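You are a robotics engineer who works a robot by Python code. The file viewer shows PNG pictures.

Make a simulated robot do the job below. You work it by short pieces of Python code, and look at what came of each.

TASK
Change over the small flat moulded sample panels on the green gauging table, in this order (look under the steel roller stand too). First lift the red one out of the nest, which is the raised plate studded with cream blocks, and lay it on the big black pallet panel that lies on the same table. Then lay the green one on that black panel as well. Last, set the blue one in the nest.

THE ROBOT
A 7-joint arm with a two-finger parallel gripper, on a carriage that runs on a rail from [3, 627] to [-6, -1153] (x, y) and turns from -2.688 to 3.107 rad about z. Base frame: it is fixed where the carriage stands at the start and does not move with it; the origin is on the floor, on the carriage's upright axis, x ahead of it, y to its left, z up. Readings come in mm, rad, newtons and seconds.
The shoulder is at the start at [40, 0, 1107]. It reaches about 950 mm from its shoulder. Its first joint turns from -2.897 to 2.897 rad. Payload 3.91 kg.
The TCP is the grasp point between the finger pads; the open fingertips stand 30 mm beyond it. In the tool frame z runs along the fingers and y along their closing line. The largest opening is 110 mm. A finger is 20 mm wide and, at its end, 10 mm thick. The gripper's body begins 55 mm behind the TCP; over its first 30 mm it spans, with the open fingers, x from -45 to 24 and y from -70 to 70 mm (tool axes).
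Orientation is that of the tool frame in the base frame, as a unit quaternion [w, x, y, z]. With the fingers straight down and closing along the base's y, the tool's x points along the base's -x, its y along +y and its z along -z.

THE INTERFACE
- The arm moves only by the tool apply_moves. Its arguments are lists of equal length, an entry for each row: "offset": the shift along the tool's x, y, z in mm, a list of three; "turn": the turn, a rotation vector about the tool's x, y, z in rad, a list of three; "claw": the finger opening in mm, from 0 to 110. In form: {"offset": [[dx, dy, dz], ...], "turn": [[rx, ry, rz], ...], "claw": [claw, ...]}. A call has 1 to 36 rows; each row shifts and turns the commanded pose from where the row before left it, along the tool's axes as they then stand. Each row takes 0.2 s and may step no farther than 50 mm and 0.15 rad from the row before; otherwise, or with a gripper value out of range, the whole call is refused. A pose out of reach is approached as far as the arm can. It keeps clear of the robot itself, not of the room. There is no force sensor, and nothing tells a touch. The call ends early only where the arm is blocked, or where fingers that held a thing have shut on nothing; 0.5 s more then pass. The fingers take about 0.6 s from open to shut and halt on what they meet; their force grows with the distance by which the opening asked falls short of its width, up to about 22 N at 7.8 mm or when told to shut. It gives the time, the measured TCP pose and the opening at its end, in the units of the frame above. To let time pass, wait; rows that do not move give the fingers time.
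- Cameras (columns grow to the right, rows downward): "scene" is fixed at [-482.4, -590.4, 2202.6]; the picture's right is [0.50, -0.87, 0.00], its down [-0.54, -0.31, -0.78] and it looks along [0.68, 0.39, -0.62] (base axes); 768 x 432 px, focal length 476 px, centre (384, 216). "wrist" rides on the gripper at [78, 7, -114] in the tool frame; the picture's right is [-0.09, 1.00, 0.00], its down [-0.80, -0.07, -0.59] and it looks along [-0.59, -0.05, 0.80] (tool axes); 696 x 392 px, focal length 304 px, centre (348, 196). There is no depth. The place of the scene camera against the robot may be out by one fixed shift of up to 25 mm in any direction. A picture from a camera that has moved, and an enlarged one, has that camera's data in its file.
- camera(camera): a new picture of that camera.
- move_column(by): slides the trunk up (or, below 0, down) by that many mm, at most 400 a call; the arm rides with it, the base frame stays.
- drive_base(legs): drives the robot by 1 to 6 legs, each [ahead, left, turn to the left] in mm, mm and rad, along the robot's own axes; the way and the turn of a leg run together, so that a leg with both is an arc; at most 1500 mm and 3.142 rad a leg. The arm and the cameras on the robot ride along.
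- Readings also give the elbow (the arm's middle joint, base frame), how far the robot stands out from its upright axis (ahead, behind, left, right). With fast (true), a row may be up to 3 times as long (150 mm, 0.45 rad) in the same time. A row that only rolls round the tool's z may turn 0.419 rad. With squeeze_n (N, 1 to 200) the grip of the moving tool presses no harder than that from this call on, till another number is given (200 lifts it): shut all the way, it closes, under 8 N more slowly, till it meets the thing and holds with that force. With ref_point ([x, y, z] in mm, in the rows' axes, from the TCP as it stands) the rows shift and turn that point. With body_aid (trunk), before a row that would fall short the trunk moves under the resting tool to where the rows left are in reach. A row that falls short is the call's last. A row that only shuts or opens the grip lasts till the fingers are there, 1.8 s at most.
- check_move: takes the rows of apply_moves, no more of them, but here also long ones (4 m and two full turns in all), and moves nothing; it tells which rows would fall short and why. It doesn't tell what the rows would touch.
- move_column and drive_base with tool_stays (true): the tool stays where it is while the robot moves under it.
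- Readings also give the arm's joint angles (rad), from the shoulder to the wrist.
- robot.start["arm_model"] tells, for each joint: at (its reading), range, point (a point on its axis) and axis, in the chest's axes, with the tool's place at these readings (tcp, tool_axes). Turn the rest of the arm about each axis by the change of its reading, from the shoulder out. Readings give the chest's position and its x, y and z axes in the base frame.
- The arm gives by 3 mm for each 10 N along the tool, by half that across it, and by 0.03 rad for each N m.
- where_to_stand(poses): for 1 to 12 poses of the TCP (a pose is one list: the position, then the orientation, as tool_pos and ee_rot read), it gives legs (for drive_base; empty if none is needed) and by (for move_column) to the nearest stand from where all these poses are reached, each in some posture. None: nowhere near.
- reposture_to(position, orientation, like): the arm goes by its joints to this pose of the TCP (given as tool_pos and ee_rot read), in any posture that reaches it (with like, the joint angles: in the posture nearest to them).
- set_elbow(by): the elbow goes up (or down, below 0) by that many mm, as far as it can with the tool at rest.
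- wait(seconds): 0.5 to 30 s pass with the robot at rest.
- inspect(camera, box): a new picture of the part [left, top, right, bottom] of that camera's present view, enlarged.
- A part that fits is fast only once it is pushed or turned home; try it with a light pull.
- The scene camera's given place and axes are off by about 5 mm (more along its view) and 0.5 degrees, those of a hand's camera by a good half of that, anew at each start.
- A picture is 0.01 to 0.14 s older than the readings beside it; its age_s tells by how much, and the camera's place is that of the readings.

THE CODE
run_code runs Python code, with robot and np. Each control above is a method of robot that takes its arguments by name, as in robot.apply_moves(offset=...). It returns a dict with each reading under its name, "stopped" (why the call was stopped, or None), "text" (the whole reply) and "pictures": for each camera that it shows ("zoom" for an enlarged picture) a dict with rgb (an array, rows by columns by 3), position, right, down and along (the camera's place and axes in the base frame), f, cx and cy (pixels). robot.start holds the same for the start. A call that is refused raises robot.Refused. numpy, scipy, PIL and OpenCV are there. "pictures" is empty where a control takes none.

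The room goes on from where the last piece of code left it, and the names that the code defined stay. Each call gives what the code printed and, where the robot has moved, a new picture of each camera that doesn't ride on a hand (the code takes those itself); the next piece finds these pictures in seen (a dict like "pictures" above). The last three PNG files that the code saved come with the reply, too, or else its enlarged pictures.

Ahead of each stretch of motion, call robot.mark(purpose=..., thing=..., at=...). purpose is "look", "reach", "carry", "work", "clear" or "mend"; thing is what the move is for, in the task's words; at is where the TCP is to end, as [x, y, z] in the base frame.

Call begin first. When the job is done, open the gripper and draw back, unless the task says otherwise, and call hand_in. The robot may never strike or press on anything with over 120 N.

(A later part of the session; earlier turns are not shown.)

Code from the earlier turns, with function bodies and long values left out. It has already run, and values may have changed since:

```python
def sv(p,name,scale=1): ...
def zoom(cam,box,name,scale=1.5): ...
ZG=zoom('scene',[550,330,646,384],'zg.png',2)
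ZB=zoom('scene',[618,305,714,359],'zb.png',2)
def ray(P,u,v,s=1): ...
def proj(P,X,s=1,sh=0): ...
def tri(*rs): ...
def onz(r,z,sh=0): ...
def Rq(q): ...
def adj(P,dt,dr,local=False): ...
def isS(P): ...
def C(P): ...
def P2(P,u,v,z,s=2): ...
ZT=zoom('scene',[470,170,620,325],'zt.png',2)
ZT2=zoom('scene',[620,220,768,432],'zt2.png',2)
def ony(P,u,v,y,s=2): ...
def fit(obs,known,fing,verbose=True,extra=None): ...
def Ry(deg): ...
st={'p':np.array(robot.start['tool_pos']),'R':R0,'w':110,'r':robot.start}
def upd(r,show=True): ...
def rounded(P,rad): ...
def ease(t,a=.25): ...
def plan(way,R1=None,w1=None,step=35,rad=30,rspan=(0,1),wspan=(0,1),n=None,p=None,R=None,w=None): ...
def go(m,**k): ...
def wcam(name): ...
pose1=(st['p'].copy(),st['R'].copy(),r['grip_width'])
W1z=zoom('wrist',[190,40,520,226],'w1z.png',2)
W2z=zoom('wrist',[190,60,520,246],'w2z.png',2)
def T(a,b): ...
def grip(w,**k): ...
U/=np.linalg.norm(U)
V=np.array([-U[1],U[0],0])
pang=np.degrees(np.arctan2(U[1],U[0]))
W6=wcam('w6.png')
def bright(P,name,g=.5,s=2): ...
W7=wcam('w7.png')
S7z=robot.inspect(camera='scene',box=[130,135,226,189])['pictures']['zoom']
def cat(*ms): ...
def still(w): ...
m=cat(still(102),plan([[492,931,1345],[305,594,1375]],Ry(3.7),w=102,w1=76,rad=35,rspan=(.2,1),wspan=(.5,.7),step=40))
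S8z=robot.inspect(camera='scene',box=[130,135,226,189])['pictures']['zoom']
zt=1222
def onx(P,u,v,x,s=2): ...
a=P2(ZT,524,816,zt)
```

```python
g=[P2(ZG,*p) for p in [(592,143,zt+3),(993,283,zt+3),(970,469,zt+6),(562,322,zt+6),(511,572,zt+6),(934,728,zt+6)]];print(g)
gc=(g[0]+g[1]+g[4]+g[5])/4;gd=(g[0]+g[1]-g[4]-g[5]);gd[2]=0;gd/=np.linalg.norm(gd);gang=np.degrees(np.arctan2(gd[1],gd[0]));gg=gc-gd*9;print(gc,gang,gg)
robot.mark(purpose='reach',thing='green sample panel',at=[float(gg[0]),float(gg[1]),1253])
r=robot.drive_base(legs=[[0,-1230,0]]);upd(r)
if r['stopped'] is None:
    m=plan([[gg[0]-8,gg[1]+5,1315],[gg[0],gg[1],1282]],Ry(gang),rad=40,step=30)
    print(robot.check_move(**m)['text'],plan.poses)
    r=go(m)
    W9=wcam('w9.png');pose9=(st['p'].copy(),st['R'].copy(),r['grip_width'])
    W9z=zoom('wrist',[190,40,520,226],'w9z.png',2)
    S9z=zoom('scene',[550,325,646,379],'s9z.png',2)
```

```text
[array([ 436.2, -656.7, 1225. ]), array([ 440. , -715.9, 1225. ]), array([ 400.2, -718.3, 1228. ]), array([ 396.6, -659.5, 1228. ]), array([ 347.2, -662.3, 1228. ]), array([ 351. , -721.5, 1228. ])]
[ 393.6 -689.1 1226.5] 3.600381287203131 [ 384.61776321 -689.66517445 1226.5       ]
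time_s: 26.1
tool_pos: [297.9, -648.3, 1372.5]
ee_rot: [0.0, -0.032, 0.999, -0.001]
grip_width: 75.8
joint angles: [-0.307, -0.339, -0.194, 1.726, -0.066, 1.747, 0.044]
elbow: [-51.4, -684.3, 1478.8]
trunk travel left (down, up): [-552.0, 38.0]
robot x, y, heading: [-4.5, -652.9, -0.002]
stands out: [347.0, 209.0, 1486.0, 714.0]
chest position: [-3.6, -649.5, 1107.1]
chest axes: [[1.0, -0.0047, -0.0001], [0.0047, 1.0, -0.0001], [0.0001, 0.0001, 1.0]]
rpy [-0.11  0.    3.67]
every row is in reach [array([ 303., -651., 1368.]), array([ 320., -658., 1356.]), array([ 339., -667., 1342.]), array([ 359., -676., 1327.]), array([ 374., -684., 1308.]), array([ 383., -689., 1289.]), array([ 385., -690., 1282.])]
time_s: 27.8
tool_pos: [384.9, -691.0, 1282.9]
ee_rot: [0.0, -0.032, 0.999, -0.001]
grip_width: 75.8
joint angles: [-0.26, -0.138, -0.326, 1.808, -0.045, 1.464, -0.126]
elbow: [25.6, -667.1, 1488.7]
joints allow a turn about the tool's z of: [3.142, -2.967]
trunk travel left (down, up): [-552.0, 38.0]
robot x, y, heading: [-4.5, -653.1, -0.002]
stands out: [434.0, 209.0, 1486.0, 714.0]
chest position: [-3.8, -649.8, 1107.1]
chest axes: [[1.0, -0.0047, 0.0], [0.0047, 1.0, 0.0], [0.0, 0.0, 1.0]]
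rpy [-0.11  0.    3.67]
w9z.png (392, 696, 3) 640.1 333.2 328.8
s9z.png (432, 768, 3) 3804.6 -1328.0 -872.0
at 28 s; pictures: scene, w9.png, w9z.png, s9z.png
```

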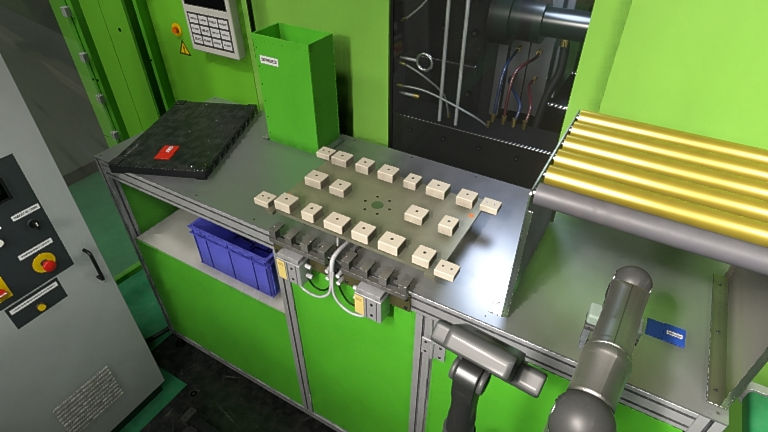

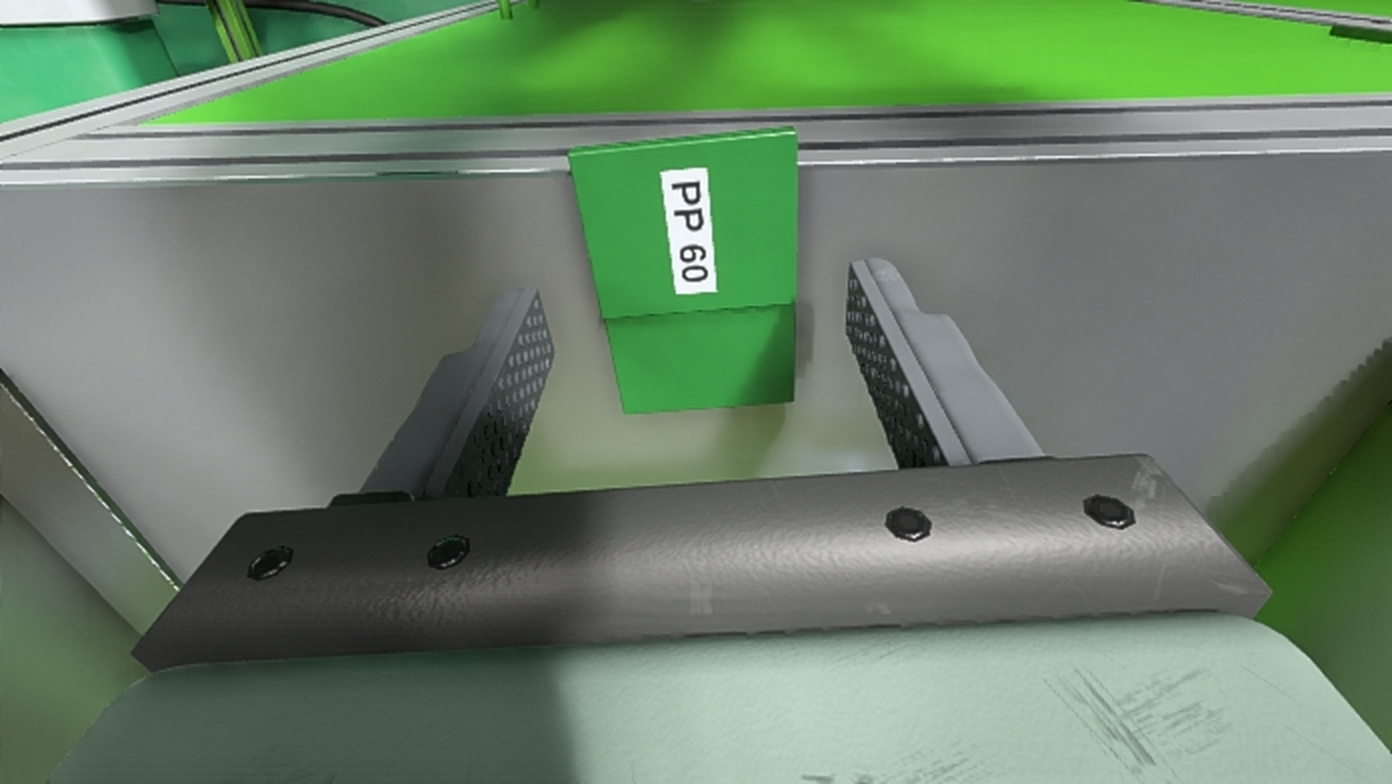

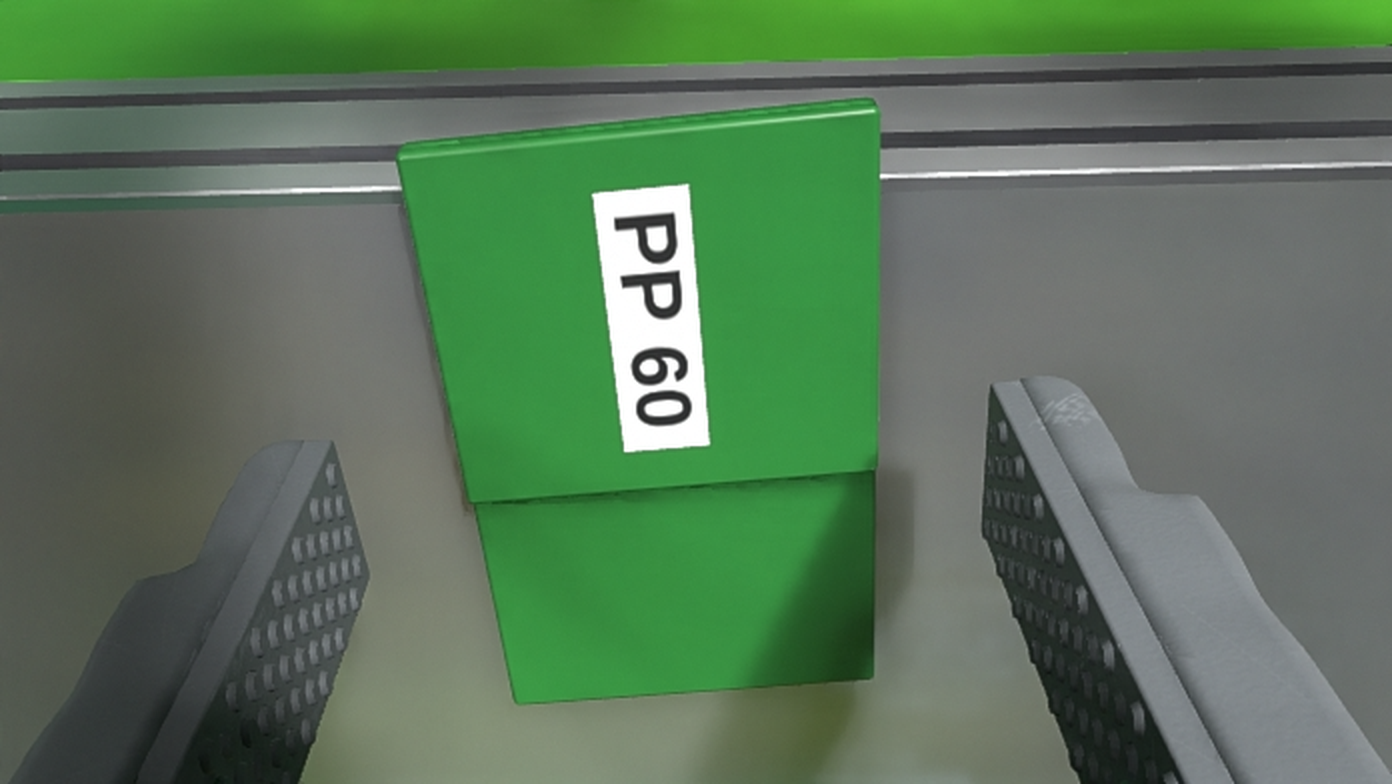

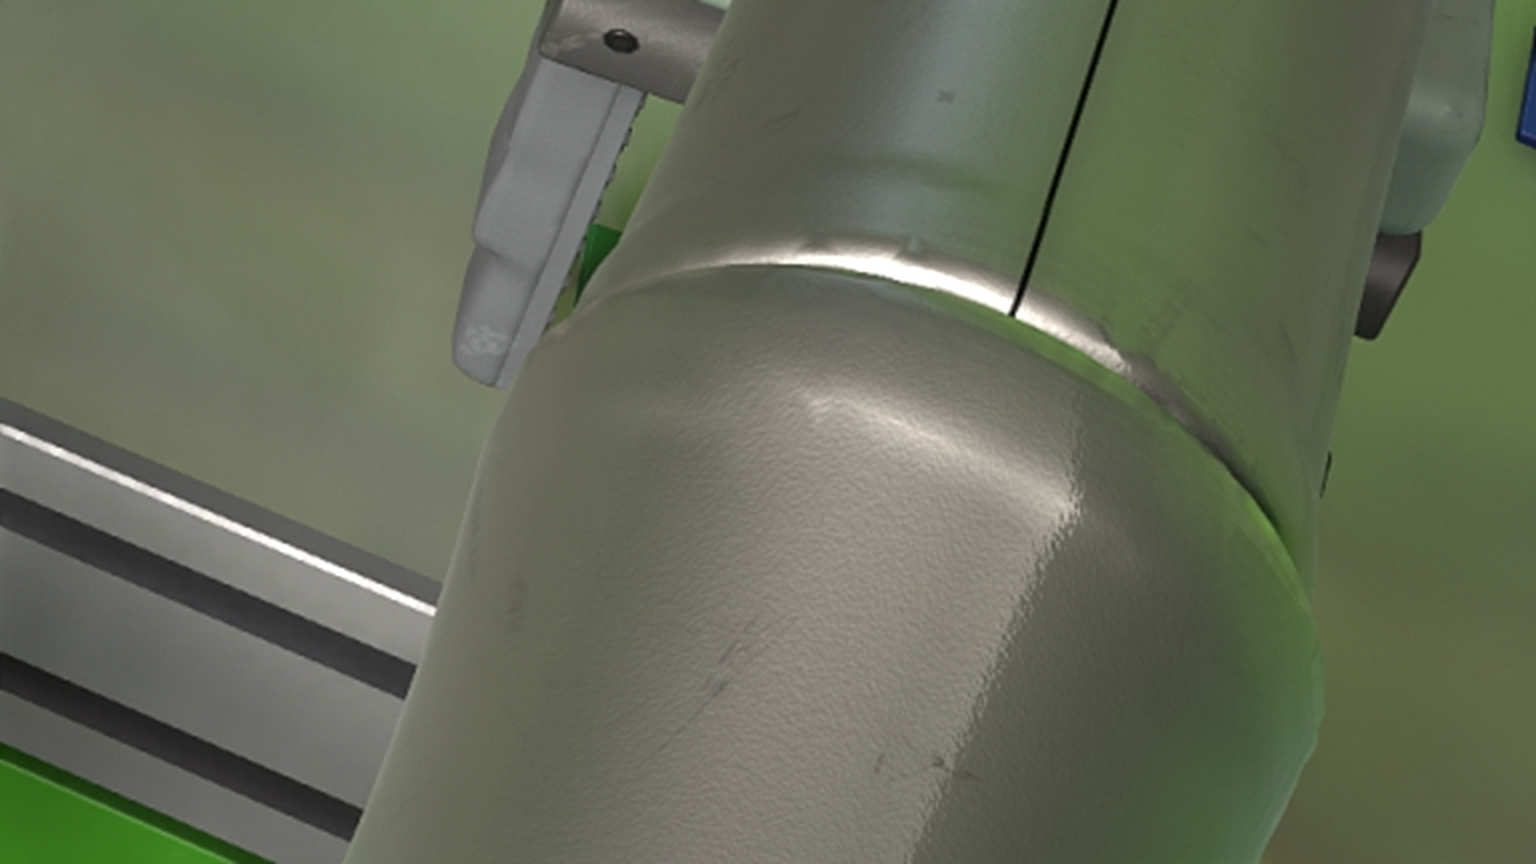

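```python
CAMT=np.array([78,7.2,-114.0])
def tray(P,R,u,v,s=2):
    Q=C(P);o,d=ray(Q,u,v,s)
    return CAMT+R.T@(o-P['position']),R.T@d
def tp(P,R,u,v,z):
    o,d=tray(P,R,u,v);return o+d*(z-o[2])/d[2]
def dims(P,R,c,lab,zb):
    q=[tp(P,R,*c[0],zb-6),tp(P,R,*c[1],zb-6),tp(P,R,*c[2],zb-3),tp(P,R,*c[3],zb-3)]
    l=[tp(P,R,*x,zb-6) for x in lab]
    D=lambda q:[round(float(np.linalg.norm((q[i]-q[(i+1)%4])[:2])),2) for i in range(4)]
    d=(q[0]+q[1]-q[2]-q[3])
    print(zb,D(q),D(l),'centre',np.mean(q,0).round(1),'ang',np.degrees(np.arctan2(d[1],d[0])).round(1))
dims(W2z,Ry(-89.1),[(1080,132),(1037,591),(367,628),(240,207)],[(1001,350),(995,441),(694,466),(684,376)],30.4)
dims(W1z,pose1[1],[(1030,127),(1002,539),(420,577),(324,192)],[(968,317),(964,401),(707,424),(698,341)],62.4)
gcor=[(396,157),(880,111),(873,679),(516,705)];glab=[(592,193),(689,184),(710,445),(624,452)]
for zb in(60,62,64):dims(W9z,pose9[1],gcor,glab,zb)
print([T((W9z,*a),(ZG,*b)) for a,b in zip(glab,[(770,627),(684,596),(717,410),(801,439)])],W9['position'])
```

```text
30.4 [59.1, 89.0, 58.74, 89.1] [11.97, 36.01, 12.18, 36.17] centre [ 1.   0.6 25.9] ang 89.5
62.4 [58.84, 88.84, 58.84, 88.79] [12.18, 35.85, 12.35, 36.14] centre [ 1.4  3.1 57.9] ang 89.7
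60 [58.88, 88.5, 58.71, 88.57] [12.09, 35.97, 12.15, 35.96] centre [-9.7 -0.5 55.5] ang 0.0
62 [59.61, 89.56, 59.42, 89.63] [12.24, 36.42, 12.3, 36.41] centre [-10.8  -0.6  57.5] ang 0.0
64 [60.33, 90.62, 60.13, 90.7] [12.39, 36.86, 12.45, 36.85] centre [-11.8  -0.7  59.5] ang 0.0
[(array([ 357.9, -699.5, 1226.5]), [1.9, 1.9]), (array([ 357.7, -687.5, 1225.2]), [1.8, 1.8]), (array([ 395.7, -685.3, 1222.9]), [1.7, 1.7]), (array([ 394.7, -697.3, 1225.7]), [1.9, 1.9])] [ 306.6 -690.4 1395.9]
at 28 s; pictures: none, as the robot has not moved
```

```python
m=plan([st['p']+st['R']@[0,-.5,30]],n=5)
r=go(cat(m,still(76),still(47)))
W10=wcam('w10.png');pose10=(st['p'].copy(),st['R'].copy(),r['grip_width'])
W10z=zoom('wrist',[190,60,520,246],'w10z.png',2)
```

```text
time_s: 29.6
tool_pos: [385.4, -691.4, 1253.1]
ee_rot: [0.001, -0.032, 0.999, -0.001]
grip_width: 59.2
joint angles: [-0.255, -0.134, -0.328, 1.888, -0.045, 1.379, -0.129]
elbow: [23.3, -663.4, 1487.6]
joints allow a turn about the tool's z of: [3.142, -2.967]
trunk travel left (down, up): [-552.0, 38.0]
robot x, y, heading: [-4.5, -653.1, -0.002]
stands out: [434.0, 209.0, 1486.0, 714.0]
chest position: [-3.8, -649.8, 1107.1]
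chest axes: [[1.0, -0.0047, 0.0], [0.0047, 1.0, 0.0], [0.0, 0.0, 1.0]]
rpy [-0.12 -0.11  3.67]
w10z.png (392, 696, 3) 640.1 333.2 286.6
at 30 s; pictures: scene, w10.png, w10z.png
```

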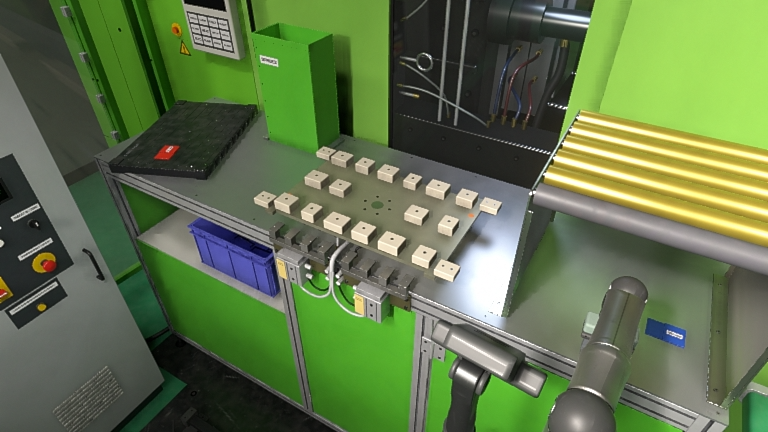

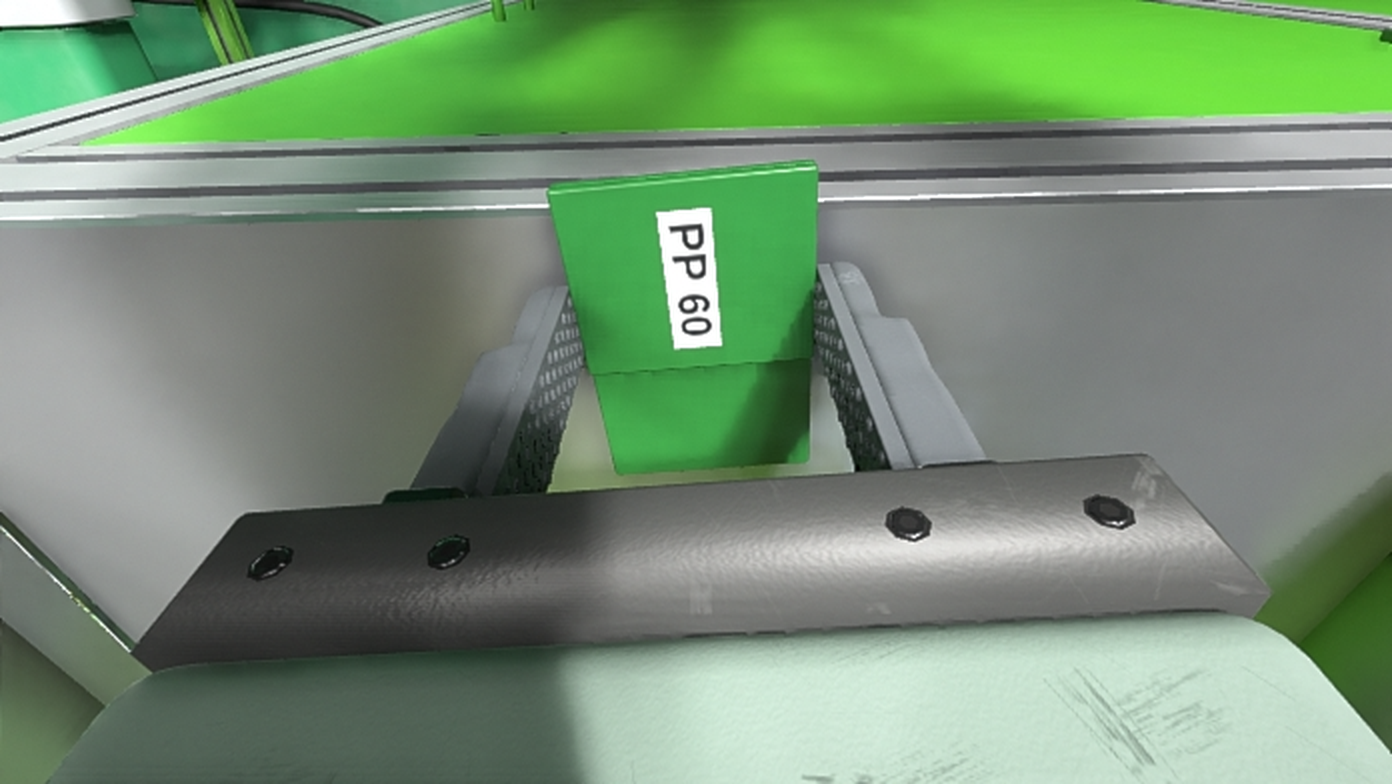

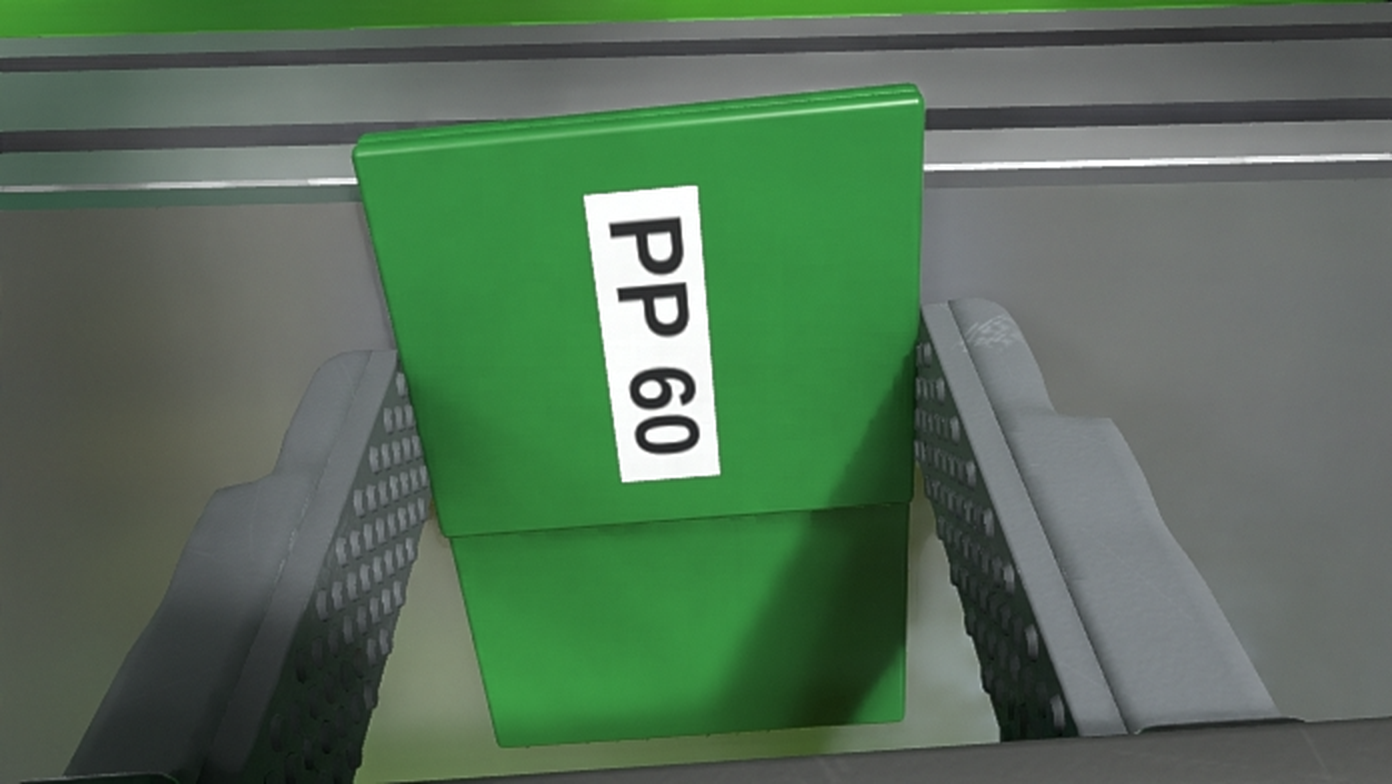

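```python
for zb in(30,31,32):dims(W10z,pose10[1],[(351,153),(925,100),(904,721),(498,748)],[(584,195),(697,185),(720,475),(622,483)],zb)
tg=np.array([494.3,934.2,1291.3])-V*112-U*10;print(tg)
robot.mark(purpose='carry',thing='green sample panel',at=tg.round(0).tolist())
m=plan([[383,-690,1295],[292,-650,1372]],rad=35,step=32)
print(robot.check_move(**m)['text'],plan.poses)
r=go(m)
W11=wcam('w11.png')
```

```text
30 [58.88, 88.24, 58.9, 88.22] [11.93, 35.92, 11.98, 35.99] centre [-9.1 -0.1 25.5] ang 0.1
31 [59.32, 88.88, 59.33, 88.87] [12.02, 36.19, 12.07, 36.26] centre [-9.7 -0.2 26.5] ang 0.1
32 [59.77, 89.53, 59.77, 89.51] [12.12, 36.46, 12.16, 36.54] centre [-10.3  -0.2  27.5] ang 0.1
[ 527.45383358  826.7531605  1291.3       ]
every row is in reach [array([ 385., -691., 1262.]), array([ 379., -688., 1287.]), array([ 362., -681., 1312.]), array([ 340., -671., 1331.]), array([ 317., -661., 1351.]), array([ 298., -653., 1367.]), array([ 292., -650., 1372.])]
time_s: 31.5
tool_pos: [292.7, -649.3, 1372.0]
ee_rot: [0.001, -0.032, 0.999, -0.001]
grip_width: 59.2
joint angles: [-0.284, -0.353, -0.176, 1.742, -0.065, 1.747, 0.038]
elbow: [-55.5, -684.8, 1475.7]
joints allow a turn about the tool's z of: [3.142, -3.84]
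trunk travel left (down, up): [-552.0, 38.0]
robot x, y, heading: [-4.5, -653.1, -0.002]
stands out: [341.0, 209.0, 1486.0, 714.0]
chest position: [-3.7, -649.8, 1107.1]
chest axes: [[1.0, -0.0047, -0.0001], [0.0047, 1.0, 0.0], [0.0001, 0.0, 1.0]]
rpy [-0.12 -0.11  3.67]
at 31 s; pictures: scene, w11.png
```

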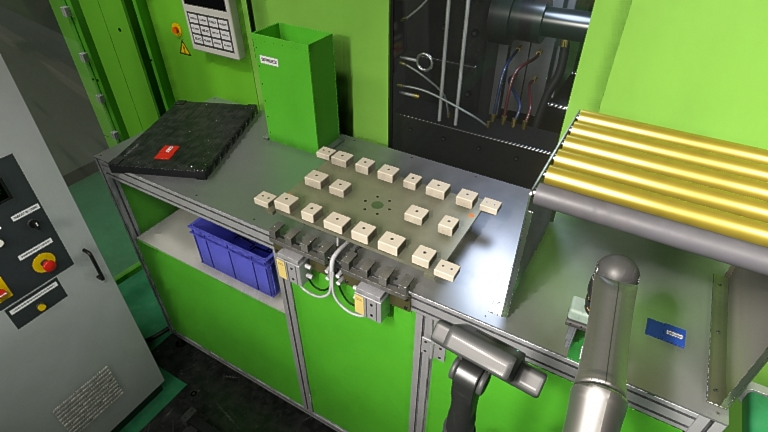

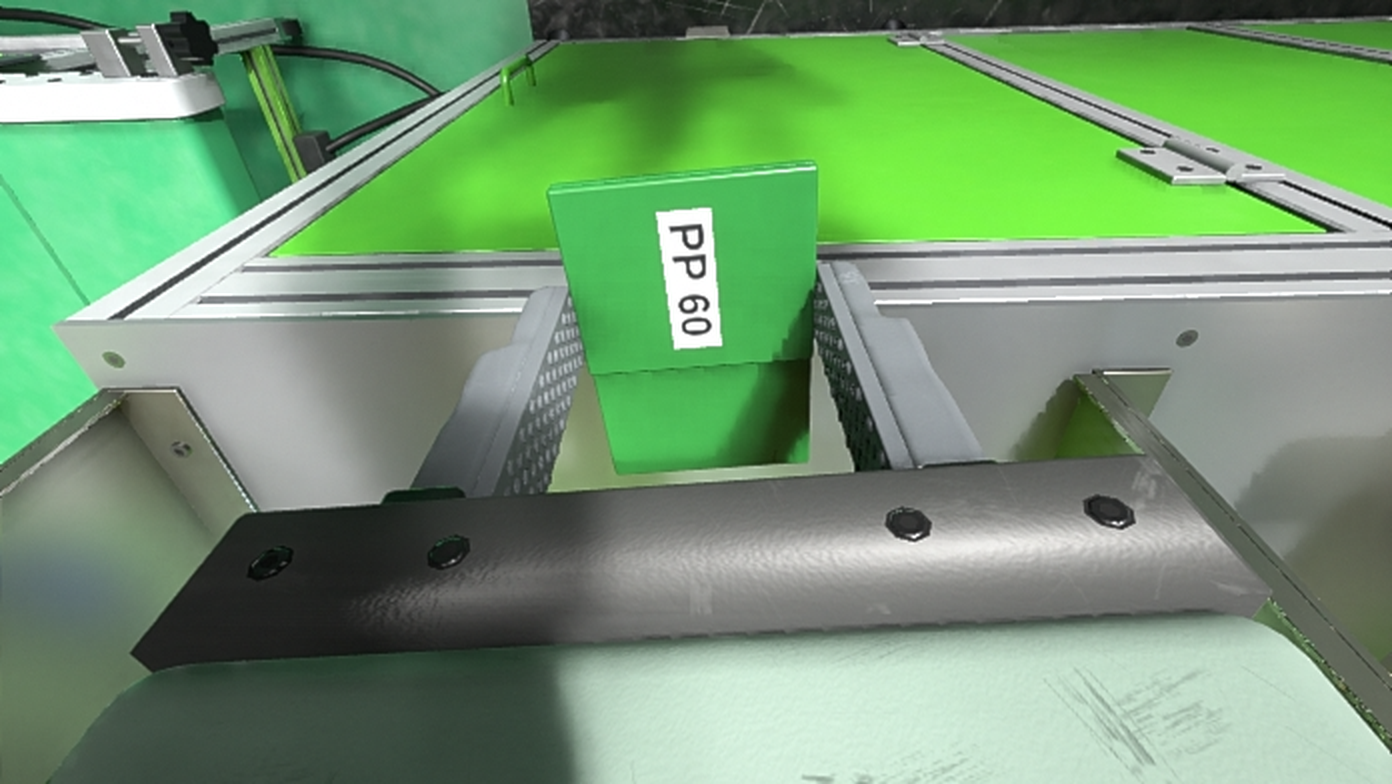

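```python
r=robot.drive_base(legs=[[0,1200,0]]);upd(r)
if r['stopped'] is None and r['grip_width']>55:
    m1=plan([tg+[-6,-6,50],tg+[0,0,1]],Ry(pang),rad=45,rspan=(0,.8),step=36)
    print(robot.check_move(**m1)['text'],plan.poses)
    r=go(m1)
    W12=wcam('w12.png');bright(W12,'w12.png',.7);print(W12['position'])
    S12z=robot.inspect(camera='scene',box=[140,135,236,189])['pictures']['zoom'];bright(S12z,'s12z.png',.55)
```

```text
time_s: 37.4
tool_pos: [297.5, 546.6, 1371.1]
ee_rot: [0.0, -0.032, 0.999, -0.001]
grip_width: 59.2
joint angles: [-0.284, -0.353, -0.176, 1.742, -0.065, 1.747, 0.038]
elbow: [-49.3, 509.5, 1475.9]
trunk travel left (down, up): [-552.0, 38.0]
robot x, y, heading: [5.0, 549.7, -0.001]
stands out: [341.0, 209.0, 291.0, 1909.0]
chest position: [3.2, 546.7, 1107.7]
chest axes: [[1.0, -0.0047, 0.0], [0.0047, 1.0, -0.0003], [0.0, 0.0003, 1.0]]
rpy [-0.11  0.    3.67]
every row is in reach [array([ 300.,  550., 1371.]), array([ 309.,  561., 1370.]), array([ 324.,  579., 1368.]), array([ 344.,  604., 1365.]), array([ 366.,  631., 1362.]), array([ 388.,  658., 1359.]), array([ 410.,  685., 1356.]), array([ 433.,  712., 1353.]), array([ 455.,  739., 1350.]), array([ 477.,  766., 1347.]), array([ 499.,  793., 1344.]), array([ 517.,  815., 1330.]), array([ 525.,  824., 1311.]), array([ 527.,  826., 1297.]), array([ 527.,  827., 1292.])]
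time_s: 40.8
tool_pos: [527.7, 825.0, 1293.4]
ee_rot: [0.0, -0.192, 0.981, 0.0]
grip_width: 59.2
joint angles: [-0.496, 0.468, 0.054, 1.018, -0.024, 1.658, 0.148]
elbow: [223.3, 644.2, 1429.4]
joints allow a turn about the tool's z of: [2.967, -3.316]
trunk travel left (down, up): [-552.0, 38.0]
robot x, y, heading: [5.0, 549.4, -0.001]
stands out: [577.0, 209.0, 342.0, 1909.0]
chest position: [2.5, 545.5, 1107.3]
chest axes: [[1.0, -0.0047, 0.0], [0.0047, 1.0, 0.0], [0.0, 0.0, 1.0]]
rpy [ 0.    0.   22.15]
[ 453.4  801.2 1407. ]
at 41 s; pictures: scene, w12.png, s12z.png
```

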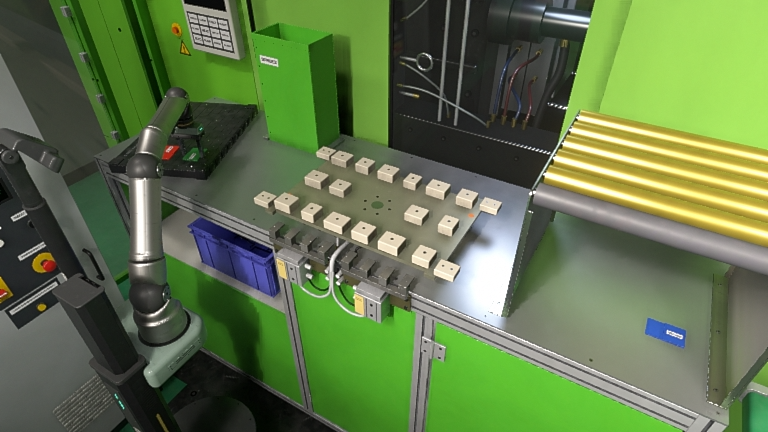

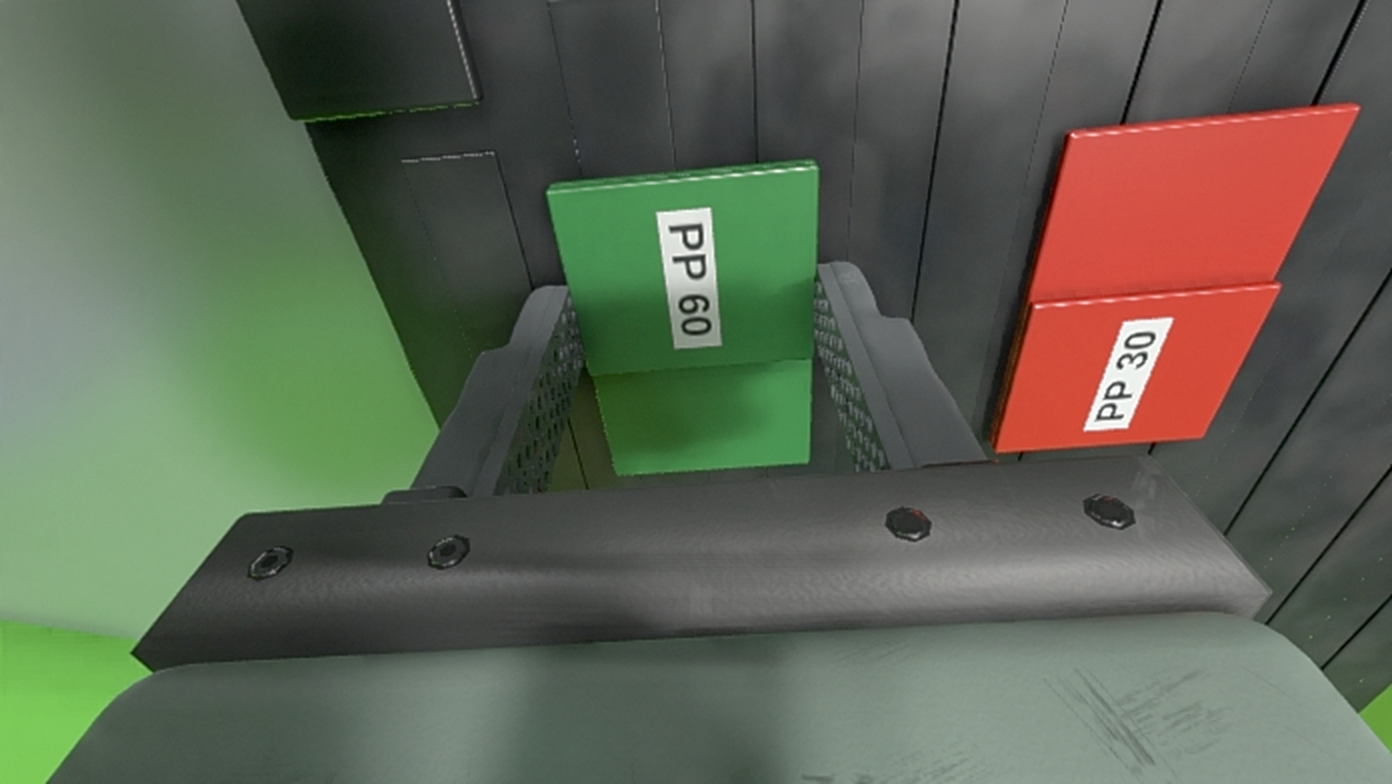

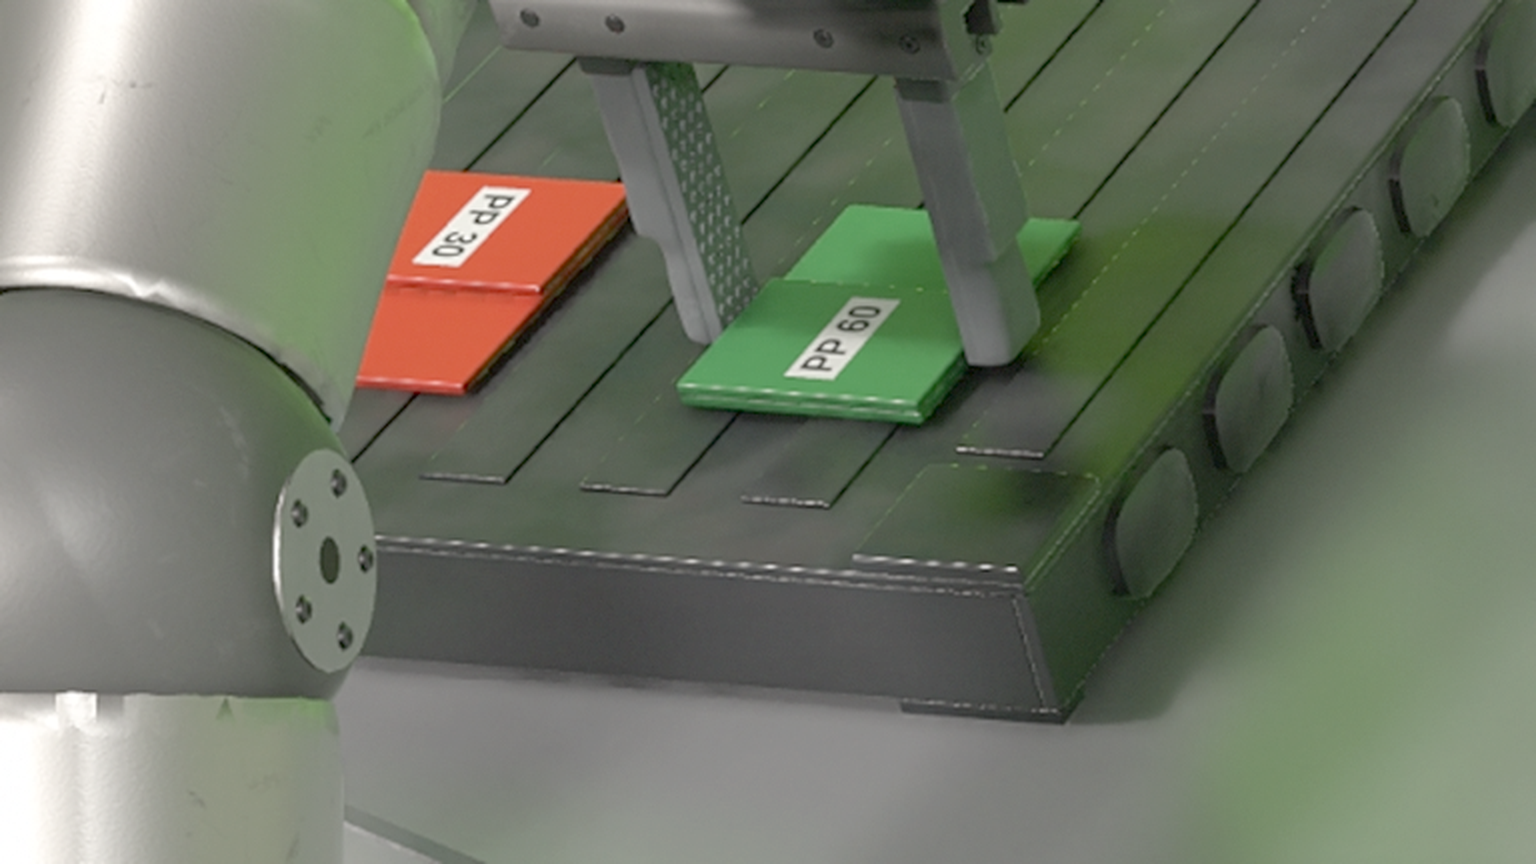

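```python
print('green label',T((W12,656,212),(S12z,834,380)),T((W12,711,208),(S12z,784,376)),T((W12,722,345),(S12z,851,296)))
print('red label',T((W12,1122,321),(S12z,461,268)),T((W12,1174,316),(S12z,412,264)),T((W12,1083,431),(S12z,531,189)))
print('rib',T((W12,402,161),(S12z,1042,455)),T((W12,495,153),(S12z,957,449)))
bl=[P2(ZB,*p) for p in [(477,199,zt+3),(430,454,zt+3),(1091,408,zt+6),(1062,677,zt+6)]];print(bl,np.mean(bl,0))
```

```text
green label (array([ 505.6,  807.1, 1266.7]), [0.7, 0.7]) (array([ 501. ,  818.7, 1266.7]), [0.7, 0.7]) (array([ 534.5,  832.5, 1267. ]), [0.6, 0.6])
red label (array([ 498.7,  927.4, 1265.6]), [1.0, 1.0]) (array([ 493.3,  937.9, 1266.5]), [1.0, 1.0]) (array([ 532.2,  941.3, 1266.4]), [0.8, 0.8])
rib (array([ 513.5,  749.5, 1259.7]), [0.7, 0.7]) (array([ 505.8,  769.3, 1259.3]), [0.8, 0.8])
[array([ 587.4, -780.8, 1225. ]), array([ 527.7, -780.6, 1225. ]), array([ 587.3, -870.2, 1228. ]), array([ 527.8, -869.8, 1228. ])] [ 557.55 -825.35 1226.5 ]
at 41 s; pictures: none, as the robot has not moved
```

```python
r=go(dict(offset=[[0,0,1.3]],turn=[[0,0,0]],claw=[47]))
robot.mark(purpose='clear',thing='green sample panel',at=[303,546,1362])
m=cat(still(74),plan([st['p']+[-2,-2,48],[303,546,1362]],Ry(0),w=74,w1=104,rad=35,rspan=(.25,1),wspan=(.5,.75),step=40))
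print(robot.check_move(**m)['text'],plan.poses)
r=go(m)
```

```text
time_s: 41.3
tool_pos: [528.5, 825.0, 1291.7]
ee_rot: [0.001, -0.192, 0.981, 0.0]
grip_width: 59.2
joint angles: [-0.496, 0.466, 0.054, 1.021, -0.024, 1.653, 0.15]
elbow: [223.3, 644.2, 1429.4]
joints allow a turn about the tool's z of: [2.967, -3.316]
trunk travel left (down, up): [-552.0, 38.0]
robot x, y, heading: [5.0, 549.4, -0.001]
stands out: [577.0, 209.0, 343.0, 1909.0]
chest position: [2.5, 545.5, 1107.3]
chest axes: [[1.0, -0.0047, 0.0001], [0.0047, 1.0, 0.0], [-0.0001, 0.0, 1.0]]
rpy [-2.000e-02 -1.100e-01  2.215e+01]
every row is in reach [array([ 528.,  825., 1297.]), array([ 527.,  824., 1313.]), array([ 519.,  813., 1335.]), array([ 497.,  786., 1343.]), array([ 473.,  757., 1345.]), array([ 450.,  728., 1347.]), array([ 426.,  699., 1350.]), array([ 403.,  670., 1352.]), array([ 379.,  641., 1354.]), array([ 356.,  611., 1357.]), array([ 333.,  583., 1359.]), array([ 316.,  563., 1361.]), array([ 306.,  550., 1362.]), array([ 303.,  546., 1362.])]
time_s: 45.0
tool_pos: [303.2, 546.5, 1362.7]
ee_rot: [0.0, -0.002, 1.0, 0.001]
grip_width: 104.2
joint angles: [-0.272, -0.346, -0.173, 1.765, -0.059, 1.719, 0.091]
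elbow: [-48.1, 515.0, 1475.6]
joints allow a turn about the tool's z of: [3.142, -4.014]
trunk travel left (down, up): [-552.0, 38.0]
robot x, y, heading: [5.0, 549.4, -0.001]
stands out: [346.0, 209.0, 291.0, 1909.0]
chest position: [2.5, 545.6, 1107.7]
chest axes: [[1.0, -0.0047, 0.0], [0.0047, 1.0, 0.0], [0.0, 0.0, 1.0]]
rpy [ 0.11 -0.    0.23]
at 45 s; pictures: scene
```

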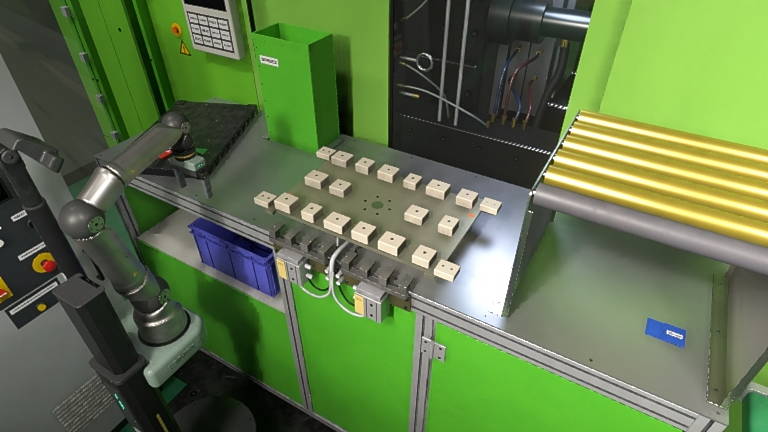

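```python
robot.mark(purpose='reach',thing='blue sample panel',at=[559,-827,1252])
r=robot.drive_base(legs=[[0,-1260,0]]);upd(r)
m=plan([[345,-738,1283],[559,-827,1276]],Ry(0),rad=45,step=28)
print(robot.check_move(**m)['text'],plan.poses)
print('wrist ball to roller gap',[round(np.hypot(p[0]-420,p[2]+205-1606)-25-40) for p in plan.poses])
Zq=zoom('scene',[130,130,258,202],'zq.png',1)
```

```text
time_s: 51.4
tool_pos: [296.1, -723.8, 1361.9]
ee_rot: [-0.001, 0.003, 1.0, 0.0]
grip_width: 104.2
joint angles: [-0.272, -0.346, -0.173, 1.765, -0.059, 1.719, 0.091]
elbow: [-53.8, -749.9, 1478.4]
trunk travel left (down, up): [-552.0, 38.0]
robot x, y, heading: [1.0, -717.0, -0.016]
stands out: [345.0, 209.0, 1558.0, 645.0]
chest position: [-3.1, -719.5, 1106.9]
chest axes: [[0.9999, -0.0172, 0.0002], [0.0172, 0.9999, -0.0001], [-0.0002, 0.0001, 1.0]]
rpy [-0.    0.11 -0.34]
every row is in reach [array([ 298., -724., 1359.]), array([ 303., -726., 1351.]), array([ 312., -728., 1337.]), array([ 324., -732., 1317.]), array([ 341., -738., 1298.]), array([ 363., -746., 1286.]), array([ 387., -756., 1282.]), array([ 412., -766., 1281.]), array([ 436., -776., 1280.]), array([ 461., -786., 1279.]), array([ 485., -796., 1278.]), array([ 510., -807., 1278.]), array([ 531., -816., 1277.]), array([ 547., -822., 1276.]), array([ 556., -826., 1276.]), array([ 559., -827., 1276.])]
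wrist ball to roller gap [64, 62, 61, 63, 65, 63, 58, 55, 57, 64, 74, 87, 101, 113, 120, 122]
zq.png (432, 768, 3) 2853.5 1524.0 516.0
at 51 s; pictures: scene, zq.png
```

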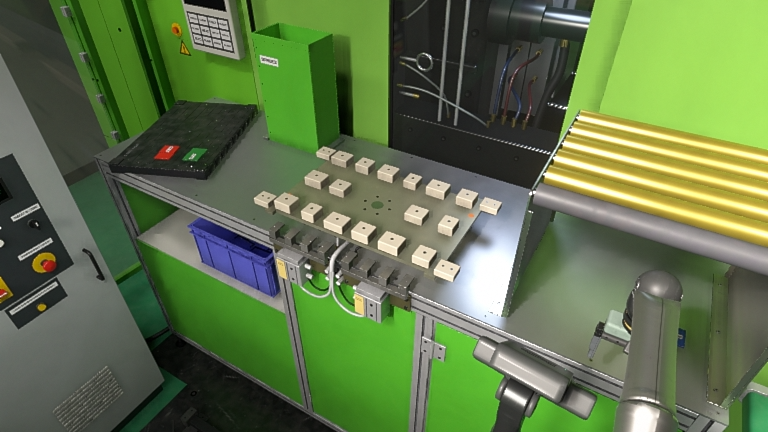

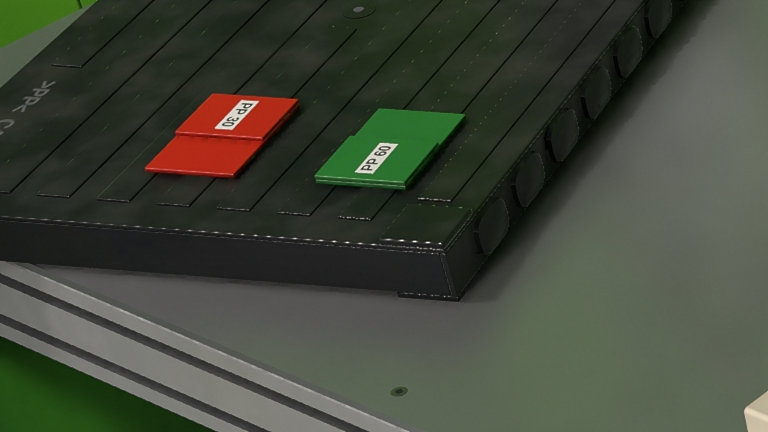

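```python
r=go(m)
W13=wcam('w13.png');pose13=(st['p'].copy(),st['R'].copy(),r['grip_width']);print(W13['position'])
W13z=zoom('wrist',[190,40,520,226],'w13z.png',2)
```

```text
time_s: 54.9
tool_pos: [559.2, -828.1, 1277.2]
ee_rot: [-0.001, -0.001, 1.0, 0.0]
grip_width: 104.2
joint angles: [-0.052, 0.391, -0.354, 1.203, 0.133, 1.573, -0.297]
elbow: [213.9, -724.8, 1444.9]
joints allow a turn about the tool's z of: [3.84, -2.793]
trunk travel left (down, up): [-552.0, 38.0]
robot x, y, heading: [1.1, -717.3, -0.016]
stands out: [614.0, 209.0, 1558.0, 645.0]
chest position: [-2.9, -719.8, 1106.9]
chest axes: [[0.9999, -0.0172, 0.0], [0.0172, 0.9999, 0.0], [0.0, 0.0, 1.0]]
rpy [0.   0.11 0.11]
[ 483.2 -821.1 1390.6]
w13z.png (392, 696, 3) 640.1 333.2 328.8
at 55 s; pictures: scene, w13.png, w13z.png
```

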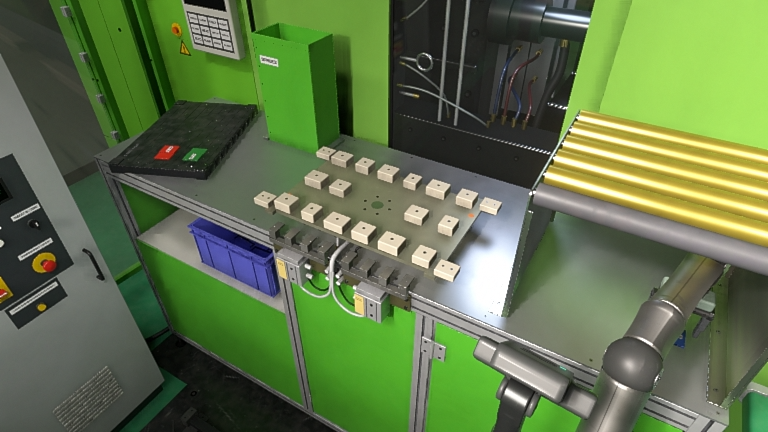

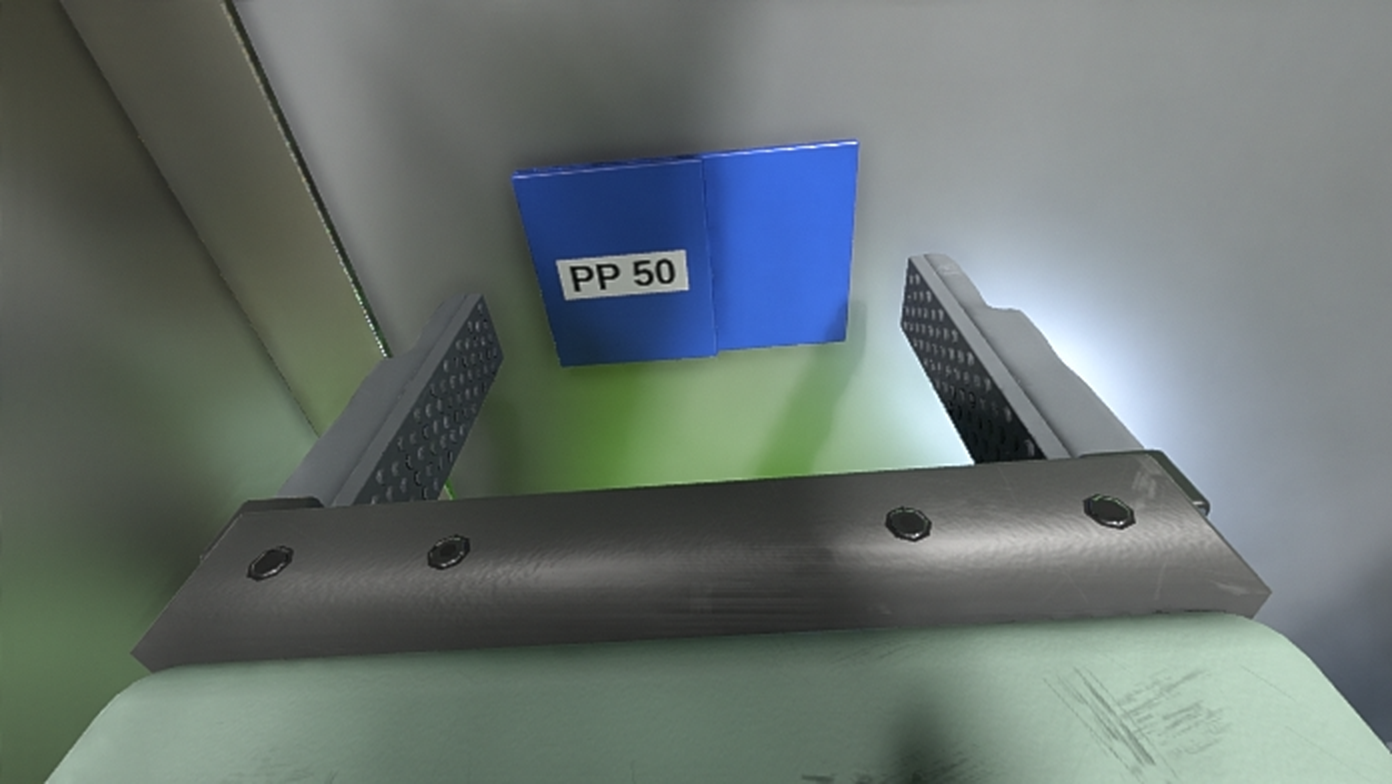

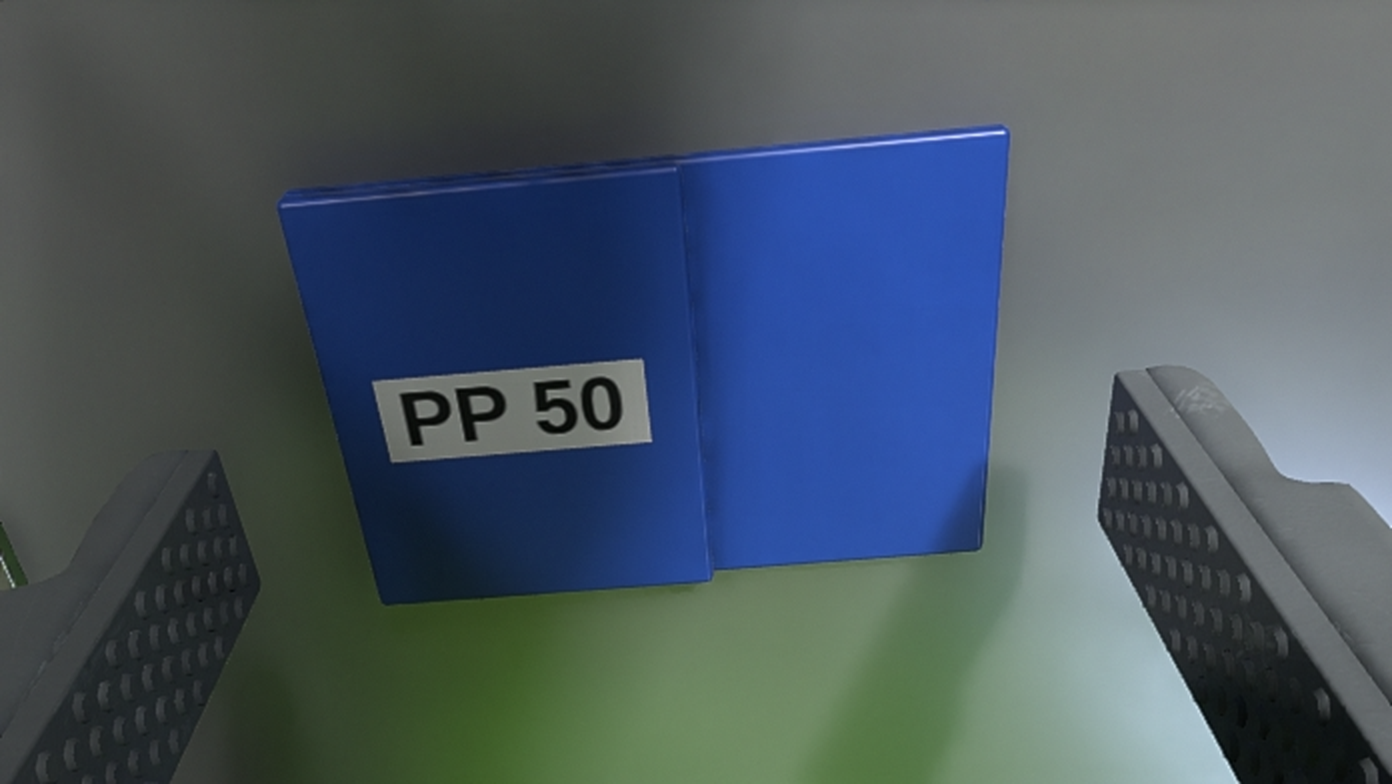

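```python
for zb in(54,55,56):dims(W13z,pose13[1],[(277,206),(382,605),(982,549),(1010,132)],[(372,381),(391,463),(652,442),(643,359)],zb)
```

```text
54 [58.11, 88.11, 58.12, 87.94] [12.02, 35.73, 11.92, 35.59] centre [ 2.9 -0.1 49.5] ang -89.7
55 [58.48, 88.67, 58.49, 88.49] [12.1, 35.96, 12.0, 35.82] centre [ 2.5 -0.2 50.5] ang -89.7
56 [58.85, 89.23, 58.85, 89.05] [12.17, 36.19, 12.07, 36.04] centre [ 2.  -0.2 51.5] ang -89.7
at 55 s; pictures: none, as the robot has not moved
```

```python
r=go(plan([st['p']+st['R']@[2,-.3,25.5]],n=4))
pose14=(st['p'].copy(),st['R'].copy(),r['grip_width'])
W14z=zoom('wrist',[190,60,520,246],'w14z.png',2);print(W14z['position'])
```

```text
time_s: 56.1
tool_pos: [558.3, -827.5, 1250.7]
ee_rot: [-0.001, -0.001, 1.0, 0.0]
grip_width: 104.2
joint angles: [-0.058, 0.38, -0.351, 1.29, 0.127, 1.496, -0.298]
elbow: [212.0, -728.4, 1447.1]
joints allow a turn about the tool's z of: [3.84, -2.793]
trunk travel left (down, up): [-552.0, 38.0]
robot x, y, heading: [1.1, -717.3, -0.016]
stands out: [612.0, 209.0, 1558.0, 645.0]
chest position: [-2.8, -719.8, 1106.9]
chest axes: [[0.9999, -0.0172, -0.0001], [0.0172, 0.9999, 0.0], [0.0001, 0.0, 1.0]]
rpy [0.   0.11 0.11]
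w14z.png (392, 696, 3) 640.1 333.2 286.6
[ 479.5 -821.1 1364.6]
at 56 s; pictures: scene, w14z.png
```

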